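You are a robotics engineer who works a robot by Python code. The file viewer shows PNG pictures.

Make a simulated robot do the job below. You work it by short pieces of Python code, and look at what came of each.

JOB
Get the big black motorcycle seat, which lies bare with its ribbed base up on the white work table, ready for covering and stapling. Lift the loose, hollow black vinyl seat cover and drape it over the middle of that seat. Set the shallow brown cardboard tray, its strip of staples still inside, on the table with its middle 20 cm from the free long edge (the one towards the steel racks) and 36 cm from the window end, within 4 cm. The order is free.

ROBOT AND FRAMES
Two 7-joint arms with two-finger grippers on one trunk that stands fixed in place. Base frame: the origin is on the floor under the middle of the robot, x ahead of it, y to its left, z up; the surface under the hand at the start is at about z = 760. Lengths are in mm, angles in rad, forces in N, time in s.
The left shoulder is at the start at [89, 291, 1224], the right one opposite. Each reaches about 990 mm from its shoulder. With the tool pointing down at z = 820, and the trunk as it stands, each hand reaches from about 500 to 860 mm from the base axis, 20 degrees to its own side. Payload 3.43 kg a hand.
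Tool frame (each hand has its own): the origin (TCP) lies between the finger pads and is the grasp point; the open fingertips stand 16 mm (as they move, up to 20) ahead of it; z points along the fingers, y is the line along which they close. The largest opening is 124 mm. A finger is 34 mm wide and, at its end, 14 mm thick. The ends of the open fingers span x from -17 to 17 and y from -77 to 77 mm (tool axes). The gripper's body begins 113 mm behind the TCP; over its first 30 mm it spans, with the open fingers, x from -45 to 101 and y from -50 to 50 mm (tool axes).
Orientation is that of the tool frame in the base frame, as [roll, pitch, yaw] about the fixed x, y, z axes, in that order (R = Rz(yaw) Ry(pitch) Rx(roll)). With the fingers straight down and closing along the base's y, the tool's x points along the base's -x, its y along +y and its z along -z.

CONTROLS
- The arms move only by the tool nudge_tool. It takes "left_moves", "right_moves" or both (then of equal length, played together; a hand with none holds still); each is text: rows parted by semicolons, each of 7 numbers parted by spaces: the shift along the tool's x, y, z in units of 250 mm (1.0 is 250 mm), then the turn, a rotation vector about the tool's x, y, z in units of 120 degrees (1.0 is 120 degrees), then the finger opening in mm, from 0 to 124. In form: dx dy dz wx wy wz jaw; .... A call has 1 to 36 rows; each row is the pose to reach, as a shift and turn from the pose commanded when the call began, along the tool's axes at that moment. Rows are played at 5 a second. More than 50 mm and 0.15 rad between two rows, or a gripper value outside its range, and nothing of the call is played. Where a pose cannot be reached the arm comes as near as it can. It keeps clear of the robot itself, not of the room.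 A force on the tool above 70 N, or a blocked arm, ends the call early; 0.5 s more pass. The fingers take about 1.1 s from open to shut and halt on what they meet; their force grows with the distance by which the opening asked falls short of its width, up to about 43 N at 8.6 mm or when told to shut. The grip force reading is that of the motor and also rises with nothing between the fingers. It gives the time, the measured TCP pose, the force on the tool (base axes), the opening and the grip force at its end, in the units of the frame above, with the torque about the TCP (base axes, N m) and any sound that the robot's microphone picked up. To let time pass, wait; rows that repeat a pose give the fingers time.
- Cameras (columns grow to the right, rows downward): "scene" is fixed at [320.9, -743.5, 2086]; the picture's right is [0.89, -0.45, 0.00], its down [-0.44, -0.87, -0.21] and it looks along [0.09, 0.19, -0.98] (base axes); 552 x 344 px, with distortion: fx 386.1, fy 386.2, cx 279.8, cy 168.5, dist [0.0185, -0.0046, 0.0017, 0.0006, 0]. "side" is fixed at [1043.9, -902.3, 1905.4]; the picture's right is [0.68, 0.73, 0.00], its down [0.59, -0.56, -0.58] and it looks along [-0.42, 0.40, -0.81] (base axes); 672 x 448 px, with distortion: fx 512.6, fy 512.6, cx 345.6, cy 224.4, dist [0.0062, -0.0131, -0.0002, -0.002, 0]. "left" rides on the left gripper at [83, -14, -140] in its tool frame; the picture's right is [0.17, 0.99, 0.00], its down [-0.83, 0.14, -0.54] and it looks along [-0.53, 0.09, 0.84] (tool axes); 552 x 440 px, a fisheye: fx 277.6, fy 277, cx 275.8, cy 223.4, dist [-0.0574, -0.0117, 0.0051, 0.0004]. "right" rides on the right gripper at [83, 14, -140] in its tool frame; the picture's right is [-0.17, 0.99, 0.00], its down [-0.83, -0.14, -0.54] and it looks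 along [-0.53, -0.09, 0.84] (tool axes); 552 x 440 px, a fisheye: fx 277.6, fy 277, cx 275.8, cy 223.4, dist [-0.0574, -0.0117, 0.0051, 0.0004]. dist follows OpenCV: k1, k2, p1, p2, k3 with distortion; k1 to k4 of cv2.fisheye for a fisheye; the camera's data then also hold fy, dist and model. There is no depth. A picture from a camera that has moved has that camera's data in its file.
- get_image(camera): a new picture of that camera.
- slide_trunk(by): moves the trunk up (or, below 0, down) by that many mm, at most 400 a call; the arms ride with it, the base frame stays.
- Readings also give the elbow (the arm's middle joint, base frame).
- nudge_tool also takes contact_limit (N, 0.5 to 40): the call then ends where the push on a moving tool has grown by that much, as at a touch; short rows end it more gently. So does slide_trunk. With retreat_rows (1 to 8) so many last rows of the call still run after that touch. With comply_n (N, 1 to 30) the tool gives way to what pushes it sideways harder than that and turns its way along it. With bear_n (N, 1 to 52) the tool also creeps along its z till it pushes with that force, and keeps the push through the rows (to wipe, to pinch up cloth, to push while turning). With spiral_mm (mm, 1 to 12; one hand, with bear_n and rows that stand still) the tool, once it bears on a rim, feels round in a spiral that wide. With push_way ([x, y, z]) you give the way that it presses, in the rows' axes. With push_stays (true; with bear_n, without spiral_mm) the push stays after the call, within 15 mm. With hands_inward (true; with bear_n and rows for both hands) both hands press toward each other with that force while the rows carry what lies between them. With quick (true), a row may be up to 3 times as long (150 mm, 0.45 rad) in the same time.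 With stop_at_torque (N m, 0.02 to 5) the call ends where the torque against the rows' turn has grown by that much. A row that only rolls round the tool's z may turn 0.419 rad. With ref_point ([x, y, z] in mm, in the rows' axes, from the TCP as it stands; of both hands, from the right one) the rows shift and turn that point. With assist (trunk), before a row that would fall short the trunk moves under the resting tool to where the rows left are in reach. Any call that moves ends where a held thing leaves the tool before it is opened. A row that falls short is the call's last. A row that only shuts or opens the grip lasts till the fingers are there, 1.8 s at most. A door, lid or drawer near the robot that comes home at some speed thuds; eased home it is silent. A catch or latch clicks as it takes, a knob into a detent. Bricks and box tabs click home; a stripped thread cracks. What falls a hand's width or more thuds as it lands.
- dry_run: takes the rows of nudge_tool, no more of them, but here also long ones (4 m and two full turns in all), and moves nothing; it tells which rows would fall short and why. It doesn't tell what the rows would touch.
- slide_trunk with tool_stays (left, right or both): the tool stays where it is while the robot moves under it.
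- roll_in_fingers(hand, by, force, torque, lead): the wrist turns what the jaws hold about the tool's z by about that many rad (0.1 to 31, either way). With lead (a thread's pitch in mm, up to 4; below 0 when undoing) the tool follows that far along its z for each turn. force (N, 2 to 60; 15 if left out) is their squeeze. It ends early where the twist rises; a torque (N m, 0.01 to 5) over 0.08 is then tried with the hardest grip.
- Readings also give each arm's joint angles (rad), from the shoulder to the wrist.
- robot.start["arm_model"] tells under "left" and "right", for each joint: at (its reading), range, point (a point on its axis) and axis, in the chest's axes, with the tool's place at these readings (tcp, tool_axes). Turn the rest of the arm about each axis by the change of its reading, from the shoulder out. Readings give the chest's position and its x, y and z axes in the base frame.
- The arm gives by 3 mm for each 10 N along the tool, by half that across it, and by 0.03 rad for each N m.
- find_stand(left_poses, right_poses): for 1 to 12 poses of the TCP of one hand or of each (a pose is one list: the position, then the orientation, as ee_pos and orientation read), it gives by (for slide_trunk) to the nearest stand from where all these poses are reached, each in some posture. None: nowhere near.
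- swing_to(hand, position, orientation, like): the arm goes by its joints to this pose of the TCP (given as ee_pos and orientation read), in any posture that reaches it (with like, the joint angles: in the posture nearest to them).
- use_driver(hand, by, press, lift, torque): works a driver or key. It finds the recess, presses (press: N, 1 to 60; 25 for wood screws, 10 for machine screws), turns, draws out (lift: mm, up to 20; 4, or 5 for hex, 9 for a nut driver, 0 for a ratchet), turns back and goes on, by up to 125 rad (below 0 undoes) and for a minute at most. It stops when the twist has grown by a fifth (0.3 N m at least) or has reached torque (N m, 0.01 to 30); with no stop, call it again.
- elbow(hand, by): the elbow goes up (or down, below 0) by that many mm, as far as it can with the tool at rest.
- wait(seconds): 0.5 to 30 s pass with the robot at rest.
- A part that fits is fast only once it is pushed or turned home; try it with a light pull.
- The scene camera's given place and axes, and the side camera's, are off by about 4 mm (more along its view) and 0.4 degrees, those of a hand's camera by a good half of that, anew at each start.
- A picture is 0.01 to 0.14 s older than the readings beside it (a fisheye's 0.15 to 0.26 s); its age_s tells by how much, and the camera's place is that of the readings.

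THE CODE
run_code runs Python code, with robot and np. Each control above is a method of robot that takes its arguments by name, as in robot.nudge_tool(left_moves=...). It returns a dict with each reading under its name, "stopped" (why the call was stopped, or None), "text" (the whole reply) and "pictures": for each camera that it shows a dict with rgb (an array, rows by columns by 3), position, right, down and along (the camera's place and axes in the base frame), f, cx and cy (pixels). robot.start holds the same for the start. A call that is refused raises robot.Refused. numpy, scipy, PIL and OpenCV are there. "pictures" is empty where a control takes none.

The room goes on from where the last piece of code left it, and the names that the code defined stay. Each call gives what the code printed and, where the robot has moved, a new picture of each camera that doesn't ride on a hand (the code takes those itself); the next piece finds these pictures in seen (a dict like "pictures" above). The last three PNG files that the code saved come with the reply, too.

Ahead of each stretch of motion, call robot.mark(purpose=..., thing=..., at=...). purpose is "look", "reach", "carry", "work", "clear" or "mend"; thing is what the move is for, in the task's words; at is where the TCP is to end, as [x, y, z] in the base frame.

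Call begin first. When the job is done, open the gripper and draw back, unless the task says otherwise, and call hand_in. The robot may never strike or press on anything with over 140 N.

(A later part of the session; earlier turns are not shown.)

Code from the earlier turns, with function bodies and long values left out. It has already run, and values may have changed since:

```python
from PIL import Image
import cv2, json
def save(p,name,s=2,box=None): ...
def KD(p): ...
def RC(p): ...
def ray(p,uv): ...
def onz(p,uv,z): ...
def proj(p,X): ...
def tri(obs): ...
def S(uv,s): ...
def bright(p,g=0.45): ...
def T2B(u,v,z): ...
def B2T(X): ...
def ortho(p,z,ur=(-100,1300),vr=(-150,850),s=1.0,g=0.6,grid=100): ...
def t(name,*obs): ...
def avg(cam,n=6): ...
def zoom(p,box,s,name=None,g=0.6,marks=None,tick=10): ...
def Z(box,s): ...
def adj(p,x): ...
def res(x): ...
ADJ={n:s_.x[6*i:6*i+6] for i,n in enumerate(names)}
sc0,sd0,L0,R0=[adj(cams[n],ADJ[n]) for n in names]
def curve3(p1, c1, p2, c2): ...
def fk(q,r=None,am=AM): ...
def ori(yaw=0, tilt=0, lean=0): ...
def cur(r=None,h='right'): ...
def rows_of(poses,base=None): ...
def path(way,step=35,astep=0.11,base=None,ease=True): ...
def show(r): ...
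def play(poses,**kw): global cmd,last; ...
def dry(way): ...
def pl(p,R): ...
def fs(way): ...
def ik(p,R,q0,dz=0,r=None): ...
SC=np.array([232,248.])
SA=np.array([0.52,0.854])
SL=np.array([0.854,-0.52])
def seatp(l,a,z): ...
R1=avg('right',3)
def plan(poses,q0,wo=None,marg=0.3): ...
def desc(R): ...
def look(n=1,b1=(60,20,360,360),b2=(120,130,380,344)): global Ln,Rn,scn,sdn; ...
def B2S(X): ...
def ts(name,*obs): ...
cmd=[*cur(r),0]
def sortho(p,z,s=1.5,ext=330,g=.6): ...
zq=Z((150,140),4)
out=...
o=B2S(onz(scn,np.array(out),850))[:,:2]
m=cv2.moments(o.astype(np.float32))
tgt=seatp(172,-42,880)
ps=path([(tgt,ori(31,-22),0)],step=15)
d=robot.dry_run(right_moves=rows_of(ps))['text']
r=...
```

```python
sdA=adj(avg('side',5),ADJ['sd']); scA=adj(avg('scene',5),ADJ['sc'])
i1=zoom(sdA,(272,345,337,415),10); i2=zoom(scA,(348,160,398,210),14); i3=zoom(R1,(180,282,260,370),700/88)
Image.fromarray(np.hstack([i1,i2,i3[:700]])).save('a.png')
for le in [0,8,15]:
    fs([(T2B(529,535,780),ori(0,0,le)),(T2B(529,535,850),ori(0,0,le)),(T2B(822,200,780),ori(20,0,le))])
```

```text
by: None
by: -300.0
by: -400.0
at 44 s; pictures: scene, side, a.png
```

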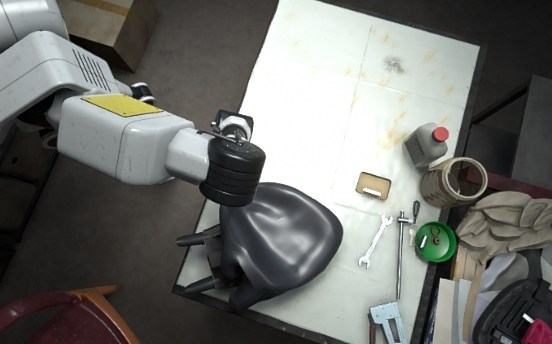

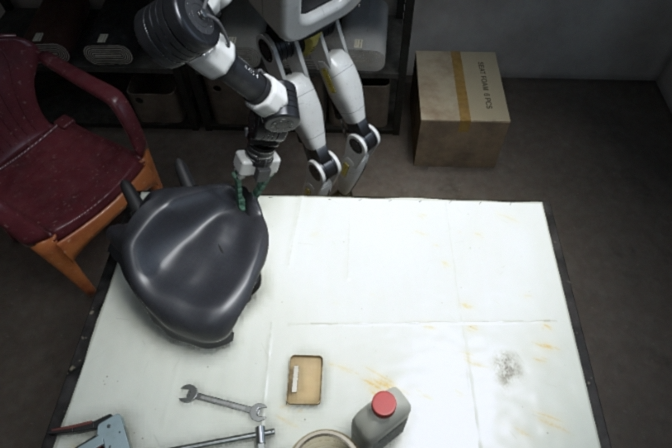

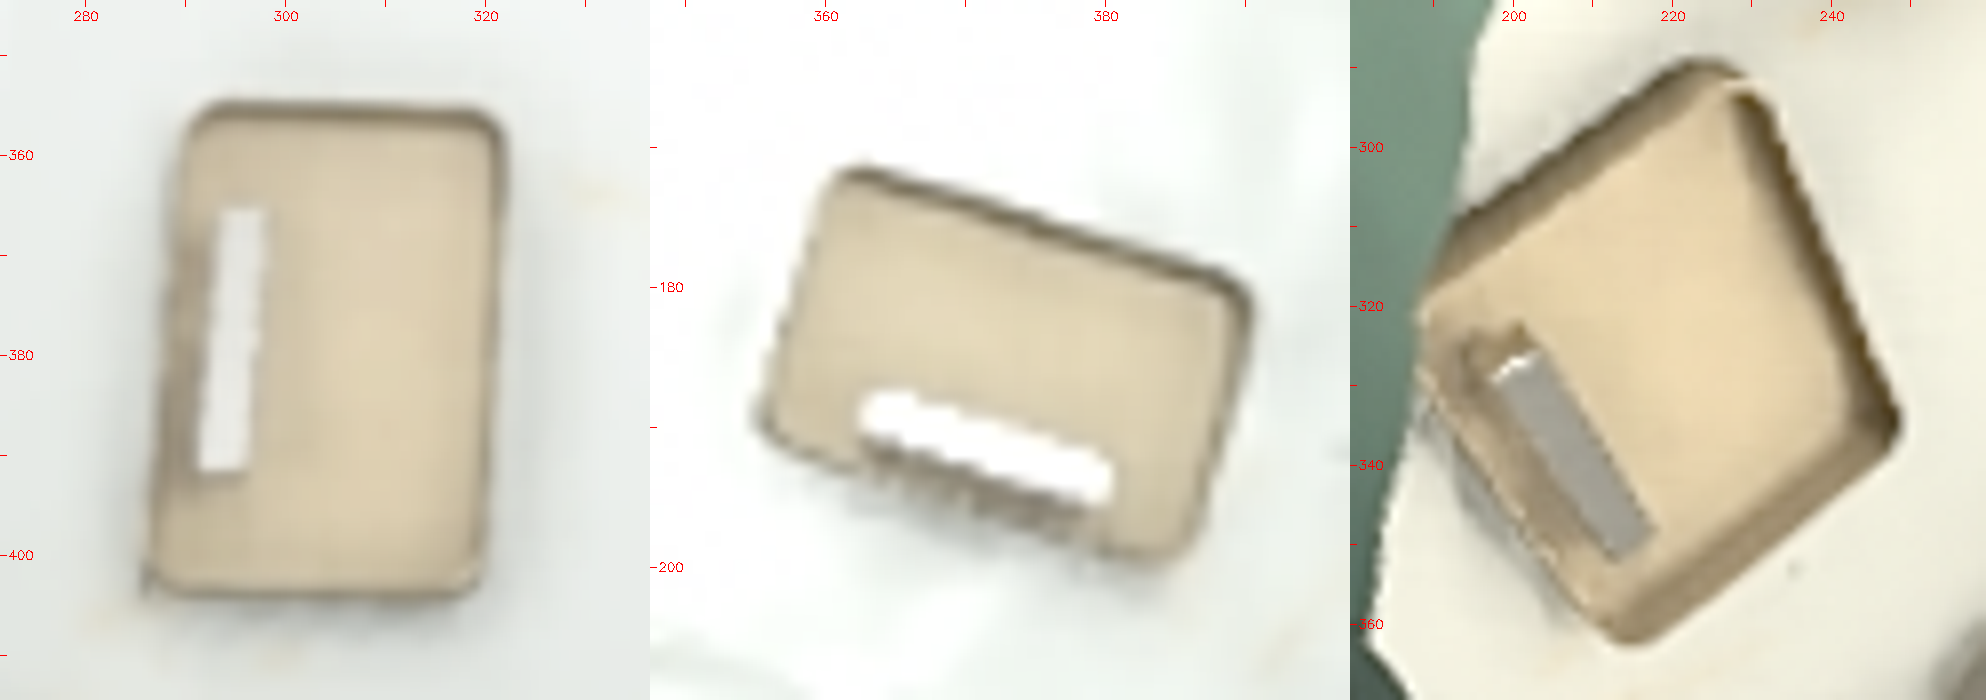

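```python
e=T2B(515,270,950)
robot.mark(purpose='clear',thing='black vinyl seat cover',at=e.tolist())
p0,R0_=cmd[:2]
b=(seatp(178,-42,880),R0_,34)
ps=[(seatp(174,-42,880),R0_,20),b]+path([(seatp(215,-40,915),ori(31,-18),55),(seatp(245,30,950),ori(20,-8,6),80),(e,ori(6,0,12),100)],base=b,step=30,astep=0.1)
d=robot.dry_run(right_moves=rows_of(ps))['text'];print(len(ps),d)
if 'every row' in d:
    r=play(ps); look(1,b1=(60,120,350,410),b2=(150,140,370,344)); save(sortho(scn,865,1.4),'c.png',1)
```

```text
14 every row is in reach
t 46.9 stopped None pos [ 501.6 -532.   949.5] T [514.03 272.28 949.5 ] F [0.0, -0.1, -0.8] Tq [0.03, 0.0, 0.01] w 98.5 g 0.1 q [-0.791, 2.136, 0.569, 1.819, -0.874, -0.131, 2.979] elb [266.5, -606.8, 1434.7]
at 47 s; pictures: scene, side, a.png, b.png, c.png
```

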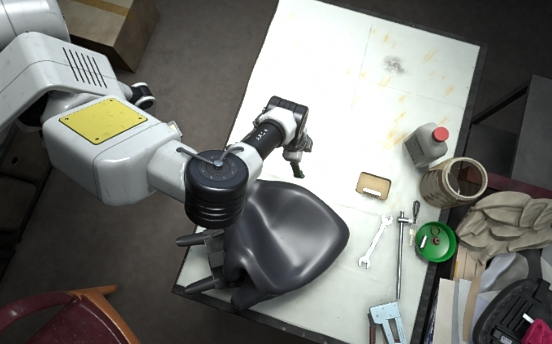

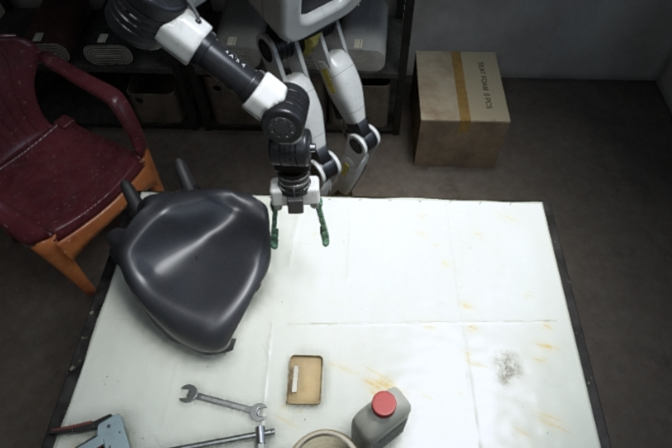

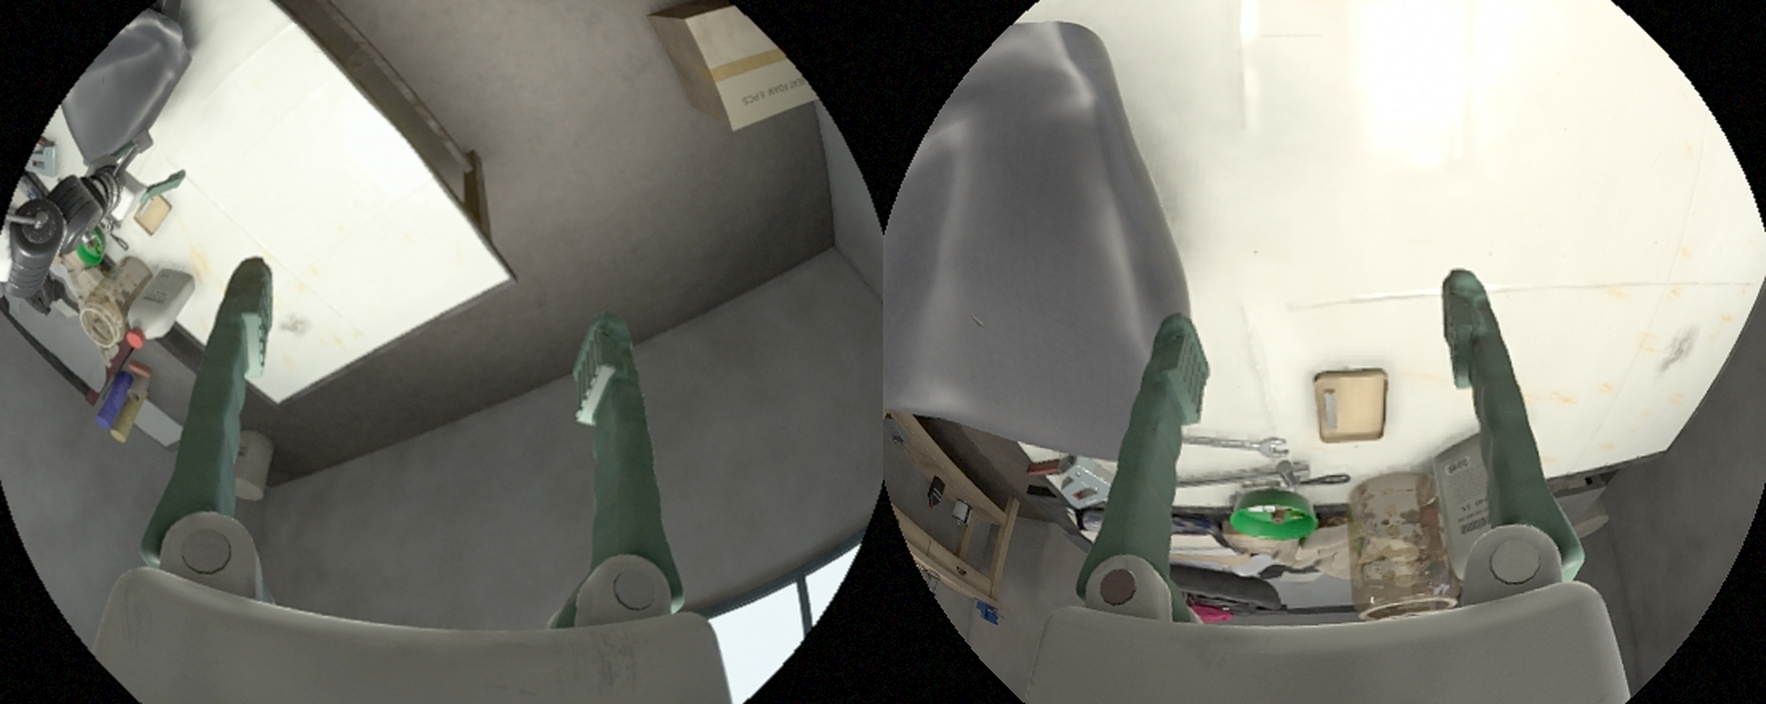

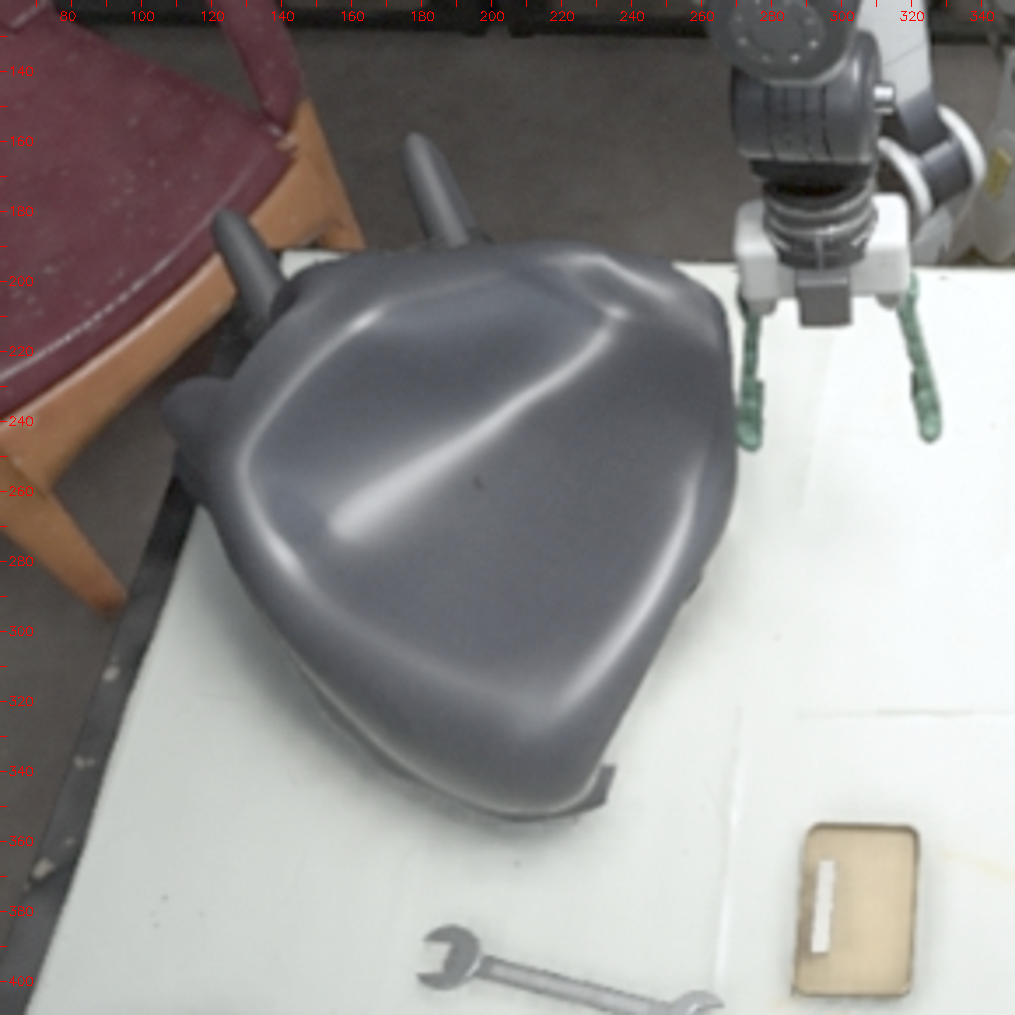

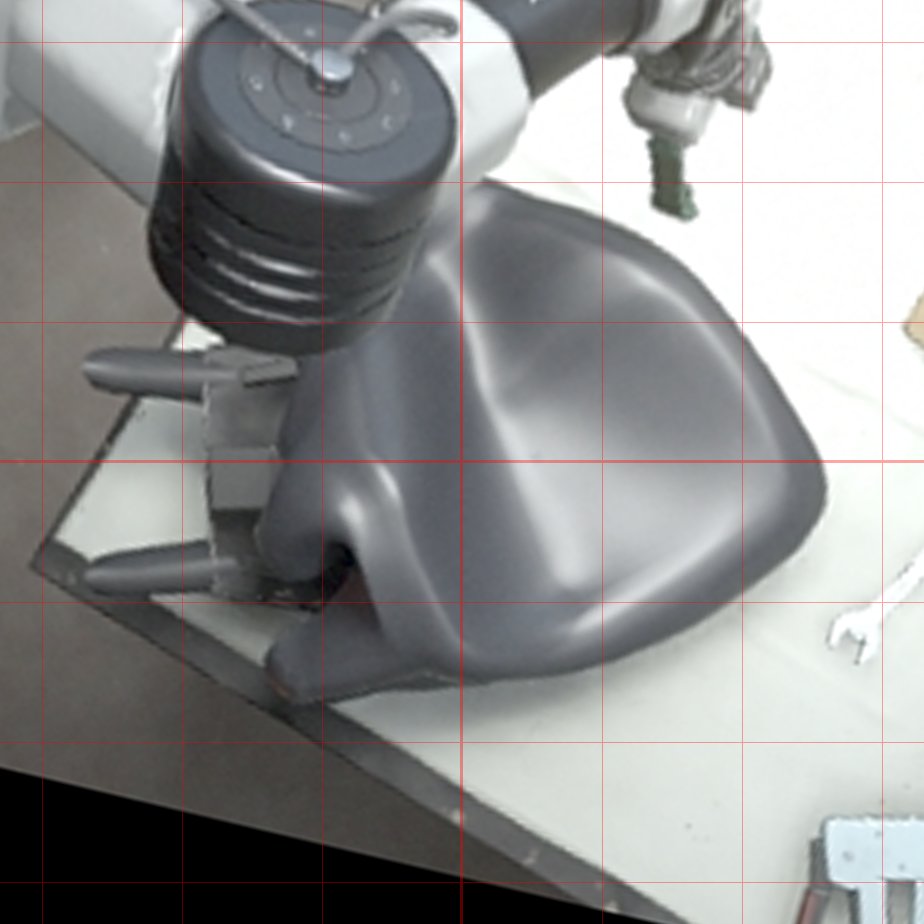

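```python
sc_rel,sd_rel=scn,sdn; R3=Rn
TG=T2B(529,528,779)
robot.mark(purpose='reach',thing='brown cardboard tray',at=TG.tolist())
r=robot.slide_trunk(by=-270,tool_stays='right'); last=r; print(r['text']); cmd=[*cur(r),100]
for le in [8,12,16]:
  for yw in [0,20]:
    print(le,yw);dry([(T2B(529,505,850),ori(0,0,le),100),(TG,ori(0,0,le),100),(T2B(535,500,830),ori(0,0,le),70),(T2B(822,200,820),ori(yw,0,le),70),(T2B(822,195,779),ori(yw,0,le),70),(T2B(822,170,900),ori(yw,0,le),70)])
```

```text
time: 51.5
left_ee_pos: [435.1, -70.5, 1048.0]
left_orientation: [3.14, -0.06, 3.141]
left_ft_force: [-0.4, 0.4, 0.0]
left_torque: [-0.03, 0.0, -0.01]
left_gripper_width: 124.0
left_grasp_force: 0.0
left_joint angles: [2.964, -0.115, -1.571, 1.566, -1.463, 0.782, -2.986]
left_elbow: [396.5, 214.5, 1350.0]
right_ee_pos: [500.3, -531.4, 949.1]
right_orientation: [-3.14, 0.209, 2.458]
right_ft_force: [-0.5, 0.2, 0.8]
right_torque: [0.0, 0.02, 0.01]
right_gripper_width: 98.5
right_grasp_force: 0.1
right_joint angles: [0.295, 2.042, 0.567, 2.058, -1.457, 0.251, 2.988]
right_elbow: [207.5, -622.5, 1267.6]
trunk travel left (down, up): [-249.0, 342.0]
chest position: [97.2, -0.0, 1111.4]
chest axes: [[0.7878, -0.0001, -0.6159], [0.0, 1.0, -0.0002], [0.6159, 0.0001, 0.7878]]
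the left hand was carried 50.0 mm aside
8 0
right hand would fall short: row 4, 5, 6 (row 4: joint 5, 7 at its end (1 is at the shoulder); short by 173.0 mm and 0.0 rad; another posture of the arm reaches the last pose; with assist the robot looks for a place from which the rows are in reach)
8 20
right hand would fall short: row 4, 5, 6 (row 4: joint 2, 5, 7 at its end (1 is at the shoulder); short by 25.0 mm and 0.017 rad; another posture of the arm reaches the last pose; with assist the robot looks for a place from which the rows are in reach)
12 0
right hand would fall short: row 4, 5, 6 (row 4: joint 5, 7 at its end (1 is at the shoulder); short by 197.0 mm and 0.0 rad; another posture of the arm reaches the last pose; with assist the robot looks for a place from which the rows are in reach)
12 20
right hand would fall short: row 4, 5, 6 (row 4: joint 5, 7 at its end (1 is at the shoulder); short by 69.0 mm and 0.052 rad; another posture of the arm reaches the last pose; with assist the robot looks for a place from which the rows are in reach)
16 0
right hand would fall short: row 4, 5, 6 (row 4: joint 5, 7 at its end (1 is at the shoulder); short by 220.0 mm and 0.0 rad; another posture of the arm reaches the last pose; with assist the robot looks for a place from which the rows are in reach)
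16 20
right hand would fall short: row 4, 5, 6 (row 4: joint 5, 7 at its end (1 is at the shoulder); short by 105.0 mm and 0.07 rad; another posture of the arm reaches the last pose; with assist the robot looks for a place from which the rows are in reach)
at 52 s; pictures: scene, side
```

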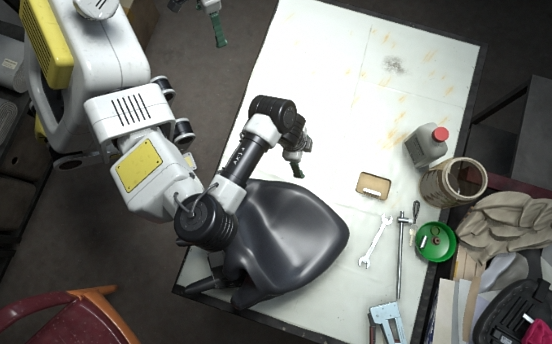

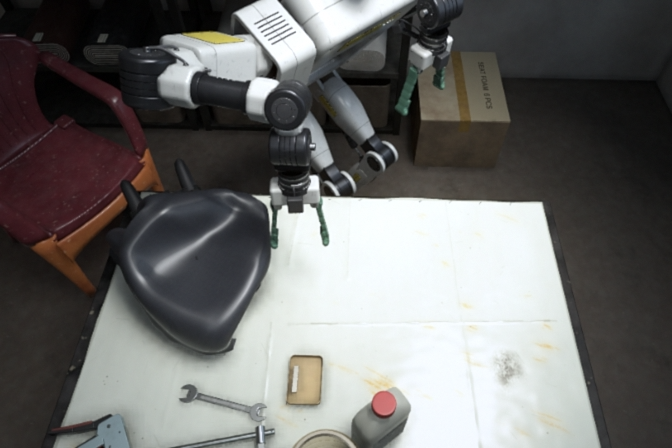

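```python
for le,yw in [(5,24),(5,27),(7,27),(8,27),(8,35)]:
    print(le,yw);dry([(T2B(529,515,835),ori(0,0,le),100),(TG,ori(0,0,le),100),(T2B(535,510,815),ori(2,0,le),70),(T2B(815,205,810),ori(yw,0,le),70),(T2B(822,195,779),ori(yw,0,le),70),(T2B(820,190,820),ori(yw,0,le),70),(T2B(780,180,920),ori(yw+12,0,le),70)])
```

```text
5 24
right hand would fall short: row 4, 5, 6, 7 (row 4: joint 2, 5 at its end (1 is at the shoulder); short by 13.0 mm and 0.017 rad; another posture of the arm reaches the last pose; with assist the robot looks for a place from which the rows are in reach)
5 27
right hand would fall short: row 4, 5, 6, 7 (row 4: joint 2, 5 at its end (1 is at the shoulder); short by 13.0 mm and 0.017 rad; another posture of the arm reaches the last pose; with assist the robot looks for a place from which the rows are in reach)
7 27
right hand would fall short: row 4, 5, 6 (row 4: joint 2, 5 at its end (1 is at the shoulder); short by 7.0 mm and 0.0 rad; another posture of the arm reaches the last pose; with assist the robot looks for a place from which the rows are in reach)
8 27
right hand would fall short: row 5, 6 (row 5: joint 2, 5 at its end (1 is at the shoulder); short by 34.0 mm and 0.0 rad; another posture of the arm reaches the last pose; with assist the robot looks for a place from which the rows are in reach)
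8 35
right hand would fall short: row 6 (row 6: joint 2, 5 at its end (1 is at the shoulder); short by 21.0 mm and 0.017 rad; another posture of the arm reaches the last pose; with assist the robot looks for a place from which the rows are in reach)
at 52 s; pictures: scene, side
```

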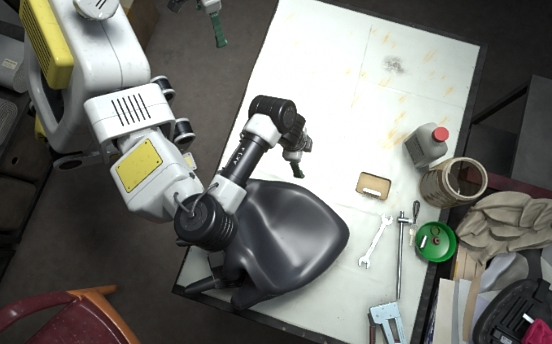

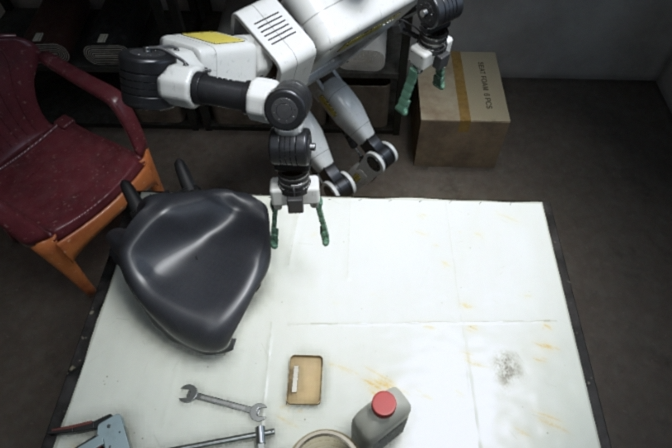

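```python
for le,yw in [(10,30),(10,36),(10,45),(12,36),(12,45),(14,45)]:
    print(le,yw);dry([(T2B(529,515,835),ori(0,0,le),100),(TG,ori(0,0,le),100),(T2B(535,510,810),ori(2,0,le),70),(T2B(680,380,812),ori(yw*.6,0,le),70),(T2B(815,205,805),ori(yw,0,le),70),(T2B(822,195,779),ori(yw,0,le),70),(T2B(820,190,815),ori(yw,0,le),70),(T2B(770,200,900),ori(yw+5,10,le+5),70)])
```

```text
10 30
right hand would fall short: row 7 (row 7: joint 2, 5 at its end (1 is at the shoulder); short by 13.0 mm and 0.017 rad; another posture of the arm reaches the last pose; with assist the robot looks for a place from which the rows are in reach)
10 36
every row is in reach
10 45
every row is in reach
12 36
every row is in reach
12 45
every row is in reach
14 45
every row is in reach
at 52 s; pictures: scene, side
```

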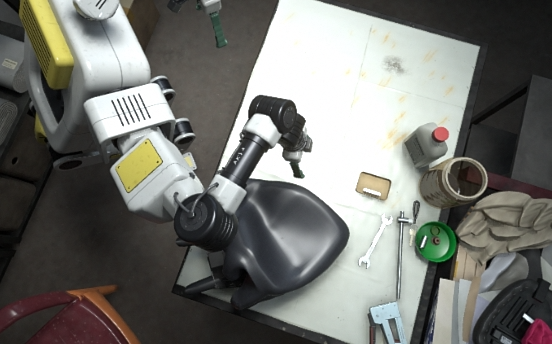

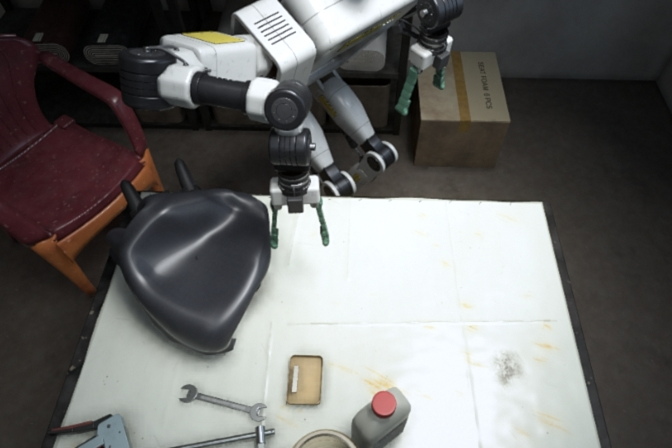

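```python
RT=ori(0,0,10)
ps=path([(T2B(528,470,885),ori(1,0,10),98),(T2B(529,521,822),RT,98)],step=35)
d=robot.dry_run(right_moves=rows_of(ps))['text'];print(len(ps),d)
if 'every row' in d:
    r=play(ps); R4=avg('right',3)
    rim=[T2B(u,v,772) for u,v in [(564.4,479.9),(567.5,589.7),(493.6,590),(491.8,478.7)]]
    zoom(R4,(140,90,410,330),4.5,'a.png',marks=rim,g=.9)
    sdB=adj(avg('side',2),ADJ['sd']); zoom(sdB,(240,280,380,430),6,'b.png',marks=[cur()[0]])
```

```text
11 every row is in reach
t 54.2 stopped None pos [ 687.5 -699.5  821.7] T [527.91 522.13 821.7 ] F [-0.2, -0.7, 0.6] Tq [0.0, -0.02, 0.0] w 98.5 g 0.1 q [-0.45, 2.384, 0.422, 0.925, -0.942, 0.595, 2.602] elb [383.6, -545.3, 1200.0]
at 54 s; pictures: scene, side, a.png, b.png
```

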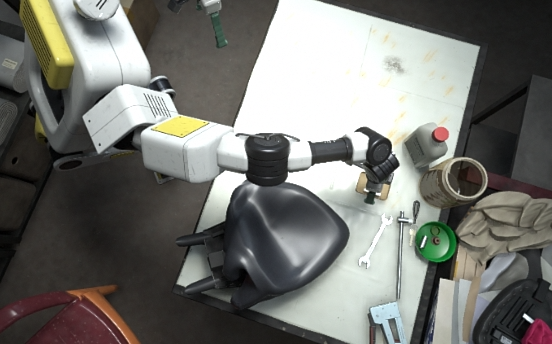

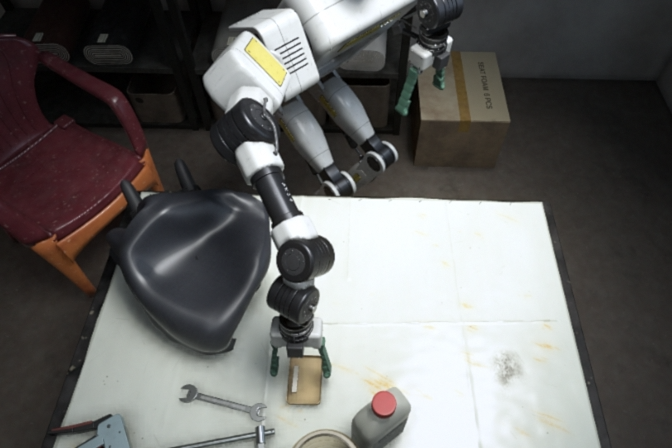

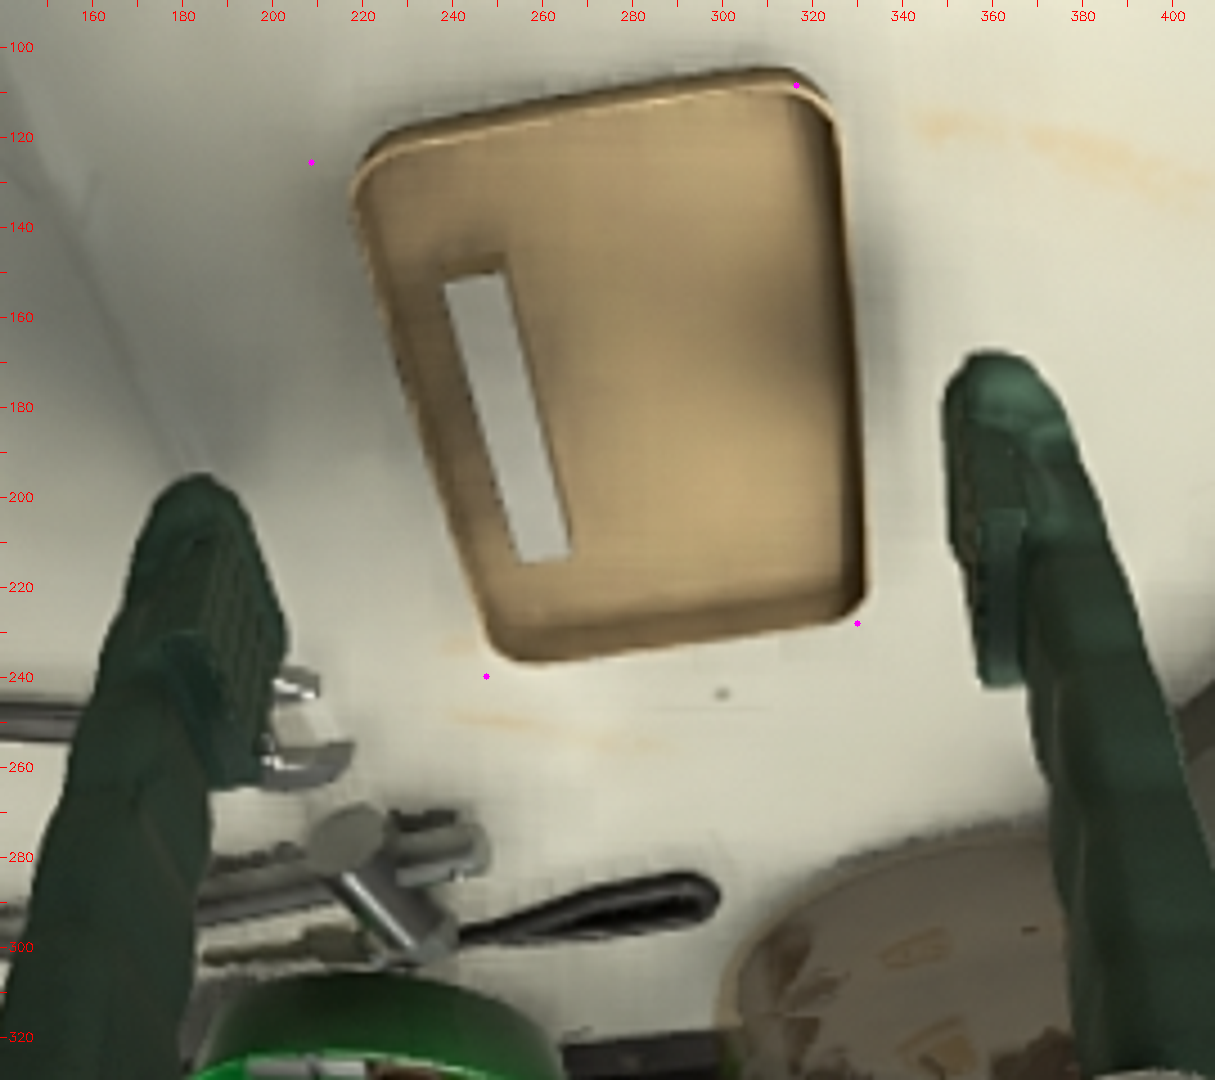

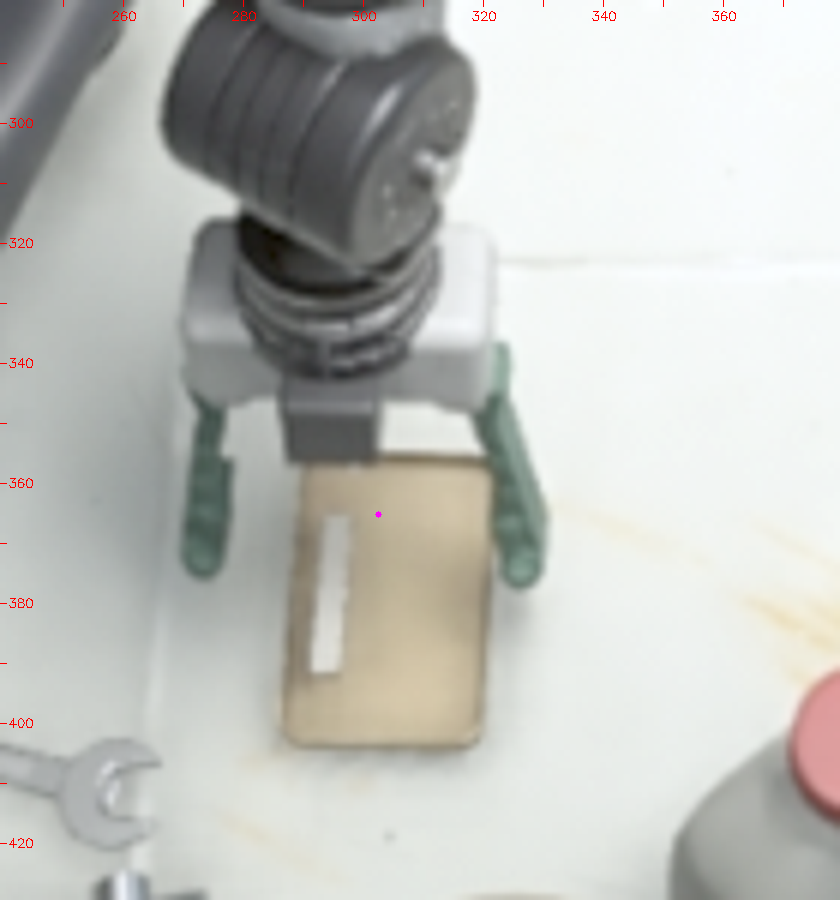

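```python
z4=Z((140,90),4.5); z5=Z((180,282),700/88); z6=Z((240,280),6); z7=Z((272,345),10)
t('speck',(R4,z4(722,694)),(R1,z5(1793-1350,569)))
t('speck',(R4,z4(722,694)),(R1,z5(1793-1350,569)),(sdB,z6(389,836)))
t('staple far',(R4,z4(546,558)),(R1,z5(1636-1350,546)),(sdA,z7(224,471)))
t('staple near',(R4,z4(473,278)),(R1,z5(1513-1350,364)),(sdA,z7(242,207)))
for z in [770,774]:
    print(B2T(onz(R4,np.array([z4(*a) for a in [(358,240),(484,620),(842,160),(870,580),(420,143),(760,85),(560,660),(810,627)]]),z)).round(1)[:,:2].tolist())
print(B2T(onz(R4,np.array([z4(420,122),z4(760,67)]),760)))
```

```text
speck [ 760.87 -757.32  761.93] [539.23 614.85 761.93] [array([ 0.2, -0.2]), array([-0. ,  0.2])]
speck [ 762.09 -760.04  759.93] [538.19 617.64 759.93] [array([-0.8,  0.3]), array([-0.8,  0.7]), array([ 1.2, -0.1])]
staple far [ 704.49 -740.75  770.88] [510.9  563.37 770.88] [array([-0.3,  0.3]), array([-0.9,  0.8]), array([ 0.9, -0.1])]
staple near [ 662.12 -699.2   771.31] [510.12 504.03 771.31] [array([-1.6,  0.2]), array([-0.8,  0.8]), array([ 1.1, -0. ])]
[[494.8, 494.2], [496.1, 577.0], [570.4, 493.8], [570.7, 580.7], [508.3, 480.2], [559.3, 479.9], [508.4, 590.4], [558.4, 590.9]]
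[[495.9, 492.5], [497.2, 573.3], [569.8, 492.1], [570.1, 577.0], [509.0, 478.8], [558.9, 478.5], [509.2, 586.5], [558.0, 587.0]]
[[507.13 480.16 760.  ]
 [560.62 480.28 760.  ]]
at 54 s; pictures: none, as the robot has not moved
```

```python
TG=T2B(533,530,780.5)
robot.mark(purpose='reach',thing='brown cardboard tray',at=TG.tolist())
ps=[(T2B(532,525,805),RT,96),(T2B(533,528,790),RT,92),(T2B(533,529.5,784),RT,92),(TG,RT,92)]
r=play(ps,contact_limit=4)
R5=avg('right',2); zoom(R5,(140,90,410,330),4,'a.png',g=.8);
```

```text
t 56.4 stopped None pos [ 698.2 -701.9  780.8] T [533.81 531.37 780.8 ] F [-0.1, 0.2, 1.7] Tq [0.02, 0.0, -0.01] w 91.4 g 0.0 q [-0.567, 2.4, 0.449, 0.85, -0.874, 0.604, 2.623] elb [400.3, -539.3, 1169.4]
at 56 s; pictures: scene, side, a.png
```

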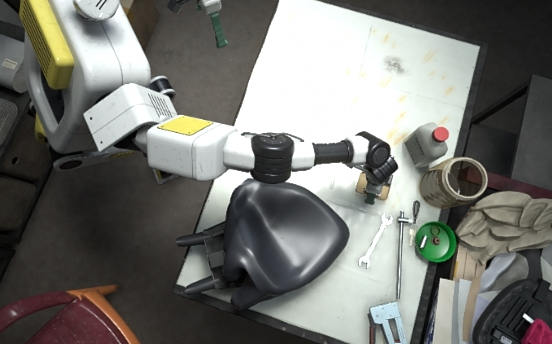

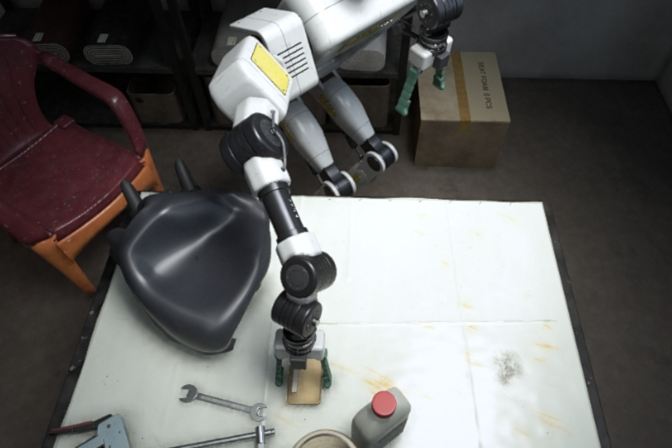

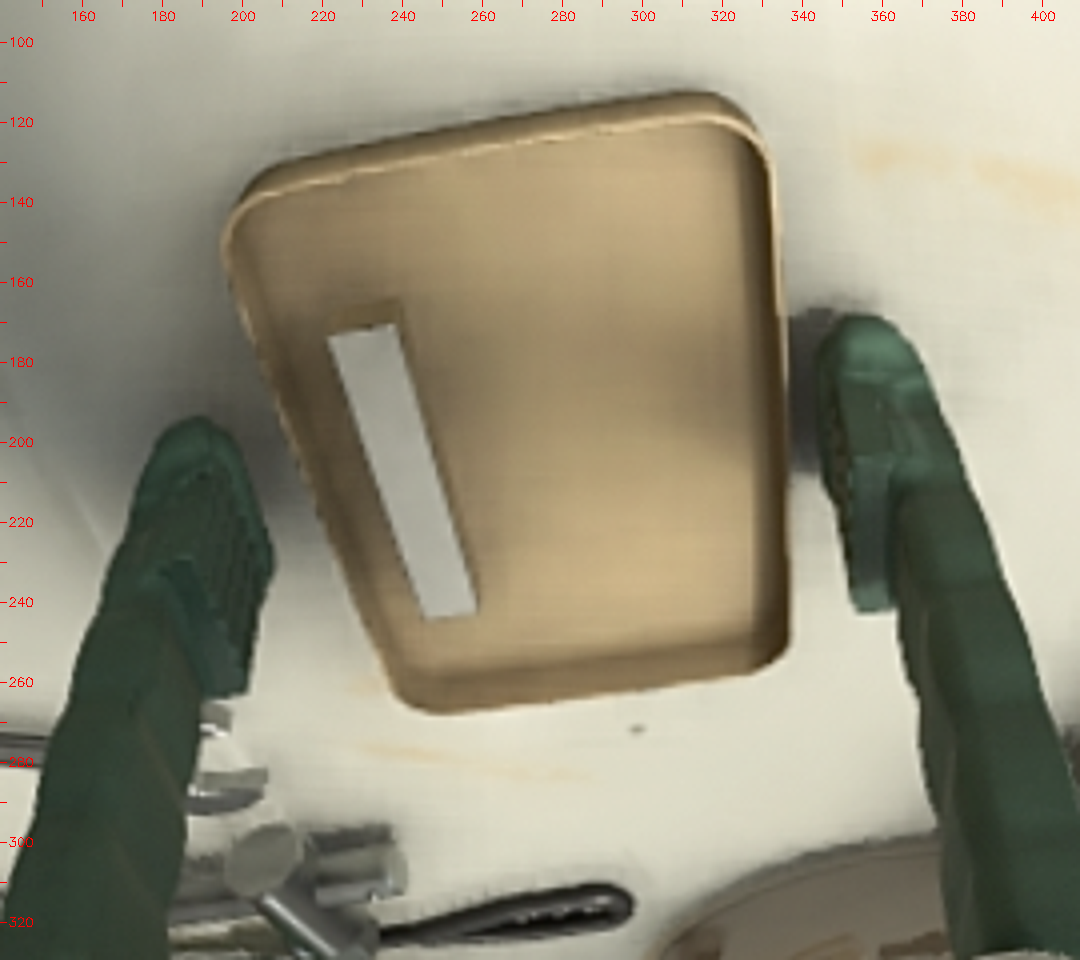

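```python
TG2=TG+[0,0,0.5]
r=play([(TG2,RT,80),(TG2,RT,70)])
R6=avg('right',2); zoom(R6,(140,90,410,330),4,'a.png',g=.8);
```

```text
t 57.6 stopped None pos [ 696.8 -703.   782.5] T [532.05 531.16 782.5 ] F [-0.4, 0.5, 1.6] Tq [0.02, -0.03, -0.01] w 74.4 g 13.0 q [-0.569, 2.402, 0.447, 0.843, -0.874, 0.611, 2.621] elb [400.6, -540.2, 1169.2]
at 58 s; pictures: scene, side, a.png
```

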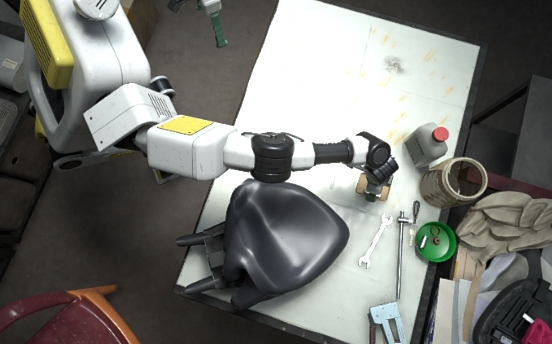

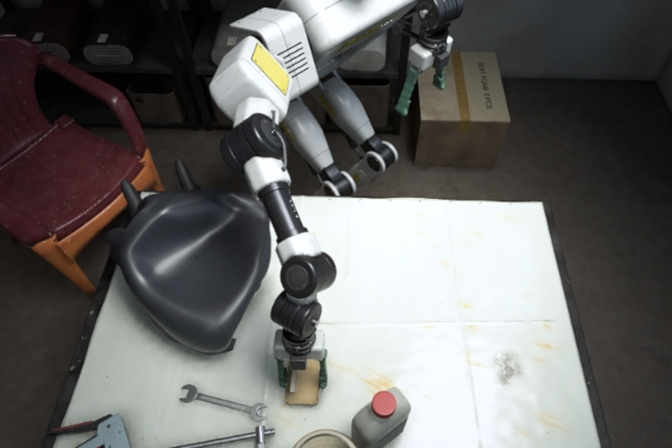

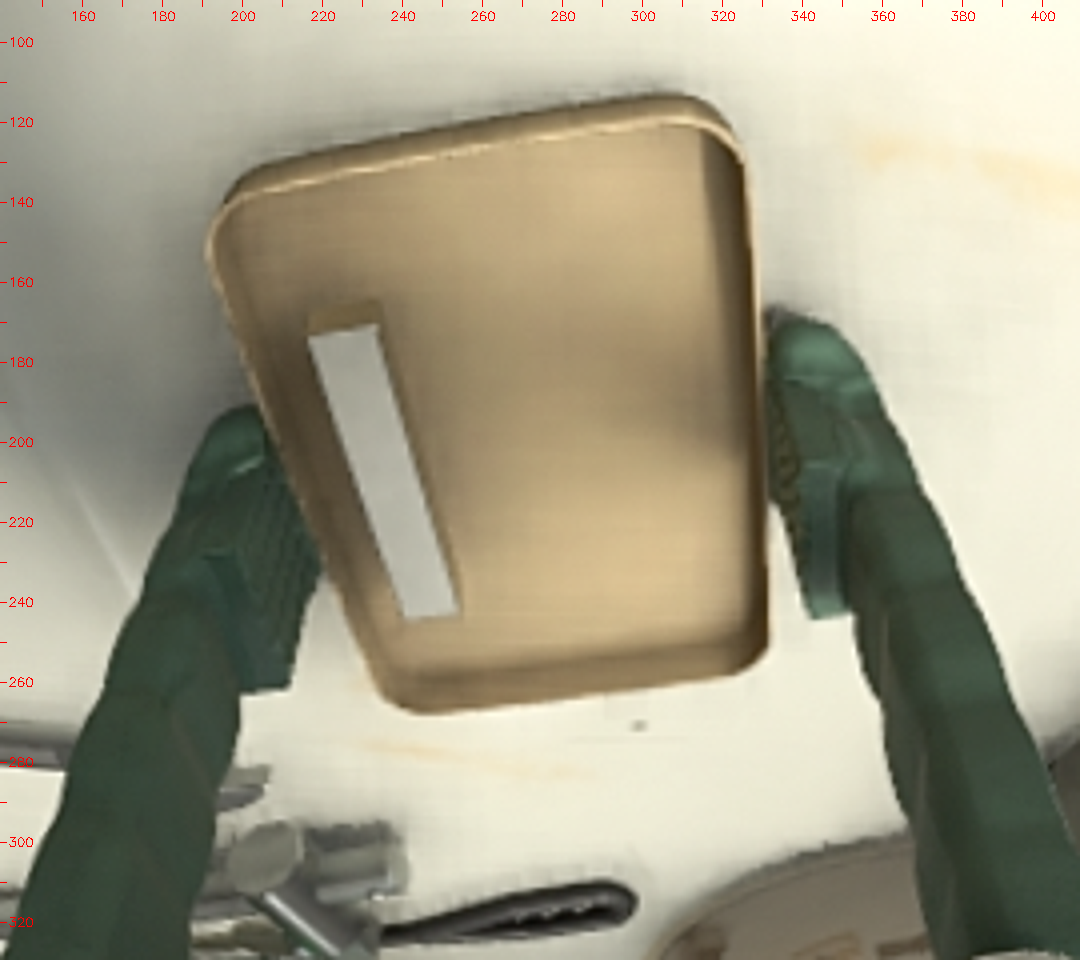

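```python
from scipy.ndimage import map_coordinates
def prof(p,pts): 
    uv=proj(p,pts); return map_coordinates(p['rgb'].mean(2),[uv[:,1],uv[:,0]],order=1)
us=np.arange(1140,1210,4.); vs=np.arange(-24,20,3.)
print(us); 
for p,v in [(sdA,200),(sdA,450),(scA,250),(scA,500),(L0,150)]: print(np.mean([prof(p,T2B(us,us*0+v+k,760)) for k in range(-30,31,10)],0).round())
print(vs)
for p,u in [(sdA,820),(scA,820),(L0,820)]: print(np.mean([prof(p,T2B(vs*0+u+k,vs,760)) for k in range(-30,31,10)],0).round())
for yw in [27,29,33]:
    way=[(T2B(534,527,803),RT,70),(T2B(575,470,815),ori(6,0,10),70),(T2B(690,350,815),ori(yw*.7,0,10),70),(T2B(805,212,804),ori(yw,0,10),70),(T2B(820,196,788),ori(yw,0,10),70)]
    ps=path(way,step=30); print(len(ps)); dry(ps+[(T2B(820,196,781),ori(yw,0,10),70),(T2B(819,194,800),ori(yw+1,2,11),70),(T2B(770,210,900),ori(yw+10,15,15),70)])
```

```text
[1140. 1144. 1148. 1152. 1156. 1160. 1164. 1168. 1172. 1176. 1180. 1184. 1188. 1192. 1196. 1200. 1204. 1208.]
[239. 239. 238. 237. 220. 139.  62.  60.  58.  57.  52.  60.  65.  65.  64.  63.  62.  61.]
[217. 216. 216. 215. 202. 128.  58.  56.  55.  55.  52.  59.  64.  63.  63.  62.  61.  60.]
[229. 228. 228. 228. 205. 124.  64.  58.  59.  57.  51.  48.  41.  27.  20.  13.   6.   0.]
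[205. 204. 204. 204. 190. 129.  64.  53.  54.  53.  48.  43.  43.  43.  42.  42.  42.  42.]
[247. 248. 248. 246. 217. 137.  82.  78.  80.  77.  66.  55.  52.  51.  50.  49.  48.  47.]
[-24. -21. -18. -15. -12.  -9.  -6.  -3.   0.   3.   6.   9.  12.  15.  18.]
[ 85.  84.  85.  85.  85.  85.  83. 101. 157. 214. 235. 243. 250. 252. 253.]
[ 83.  83.  82.  81.  82.  81.  74.  95. 170. 232. 244. 252. 255. 255. 255.]
[ 36.  37.  39.  41.  42.  43.  51. 111. 212. 248. 250. 250. 250. 250. 250.]
18
right hand would fall short: row 18, 19 (row 18: joint 2, 5 at its end (1 is at the shoulder); short by 9.0 mm and 0.0 rad; another posture of the arm reaches the last pose; with assist the robot looks for a place from which the rows are in reach)
18
every row is in reach
18
every row is in reach
at 58 s; pictures: scene, side
```

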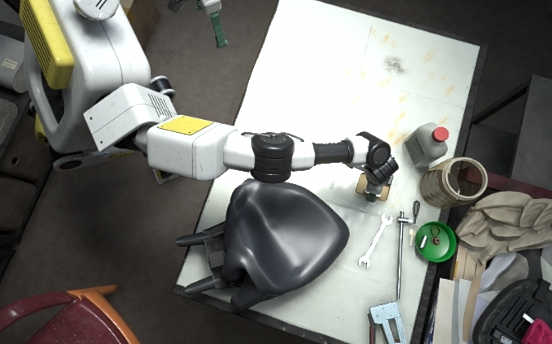

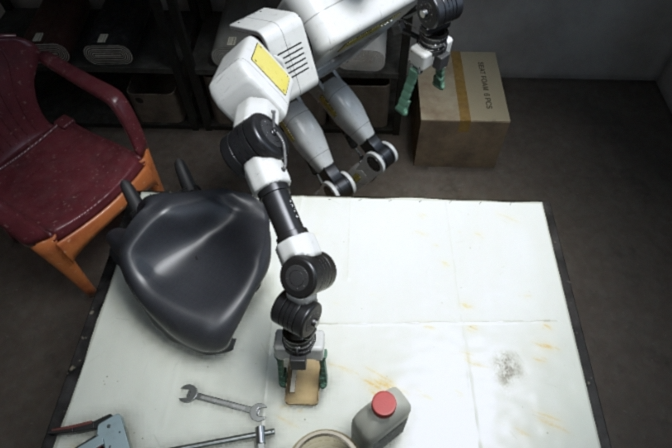

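```python
yw=29; RP=ori(yw,0,10); TP=T2B(818,197,782)
robot.mark(purpose='carry',thing='brown cardboard tray',at=TP.tolist())
way=[(T2B(534,527,803),RT,70),(T2B(575,470,815),ori(6,0,10),70),(T2B(690,350,815),ori(yw*.7,0,10),70),(T2B(805,212,804),RP,70),(T2B(818,197,788),RP,70)]
ps=path(way,step=28)+[(TP+[0,0,2],RP,70),(TP,RP,70)]
d=robot.dry_run(right_moves=rows_of(ps))['text'];print(len(ps),d)
if 'every row' in d:
    r=play(ps); R7=avg('right',2); zoom(R7,(140,90,410,330),4,'a.png',g=.8)
```

```text
21 every row is in reach
time: 59.4
left_ee_pos: [435.4, -69.5, 1048.2]
left_orientation: [3.141, -0.06, 3.141]
left_ft_force: [0.4, 0.2, 0.2]
left_torque: [-0.01, 0.0, 0.0]
left_gripper_width: 124.0
left_grasp_force: 0.0
left_joint angles: [2.958, -0.115, -1.573, 1.567, -1.461, 0.778, -2.985]
left_elbow: [396.5, 214.5, 1350.0]
right_ee_pos: [682.8, -556.6, 813.0]
right_orientation: [-3.14, 0.179, 2.571]
right_ft_force: [-0.1, 0.4, -0.5]
right_torque: [0.02, 0.0, 0.02]
right_gripper_width: 70.2
right_grasp_force: 0.1
right_joint angles: [-0.36, 2.349, 0.602, 1.386, -1.002, 0.305, 2.698]
right_elbow: [367.8, -552.6, 1227.4]
right joints allow a turn about the tool's z of: [0.349, -5.934]
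trunk travel left (down, up): [-250.0, 341.0]
chest position: [96.8, 0.3, 1112.4]
chest axes: [[0.7884, -0.0003, -0.6152], [0.0001, 1.0, -0.0004], [0.6152, 0.0003, 0.7884]]
stopped in row 8 (right hand): the held thing left the tool; the commanded pose is now the measured one
t 59.4 stopped stopped in row 8 (right hand): the held thing left the tool; the commanded pose is now the measured one pos [ 682.8 -556.6  813. ] T [625.27 417.42 813.  ] F [-0.1, 0.4, -0.5] Tq [0.02, 0.0, 0.02] w 70.2 g 0.1 q [-0.36, 2.349, 0.602, 1.386, -1.002, 0.305, 2.698] elb [367.8, -552.6, 1227.4]
at 59 s; pictures: scene, side, a.png
```

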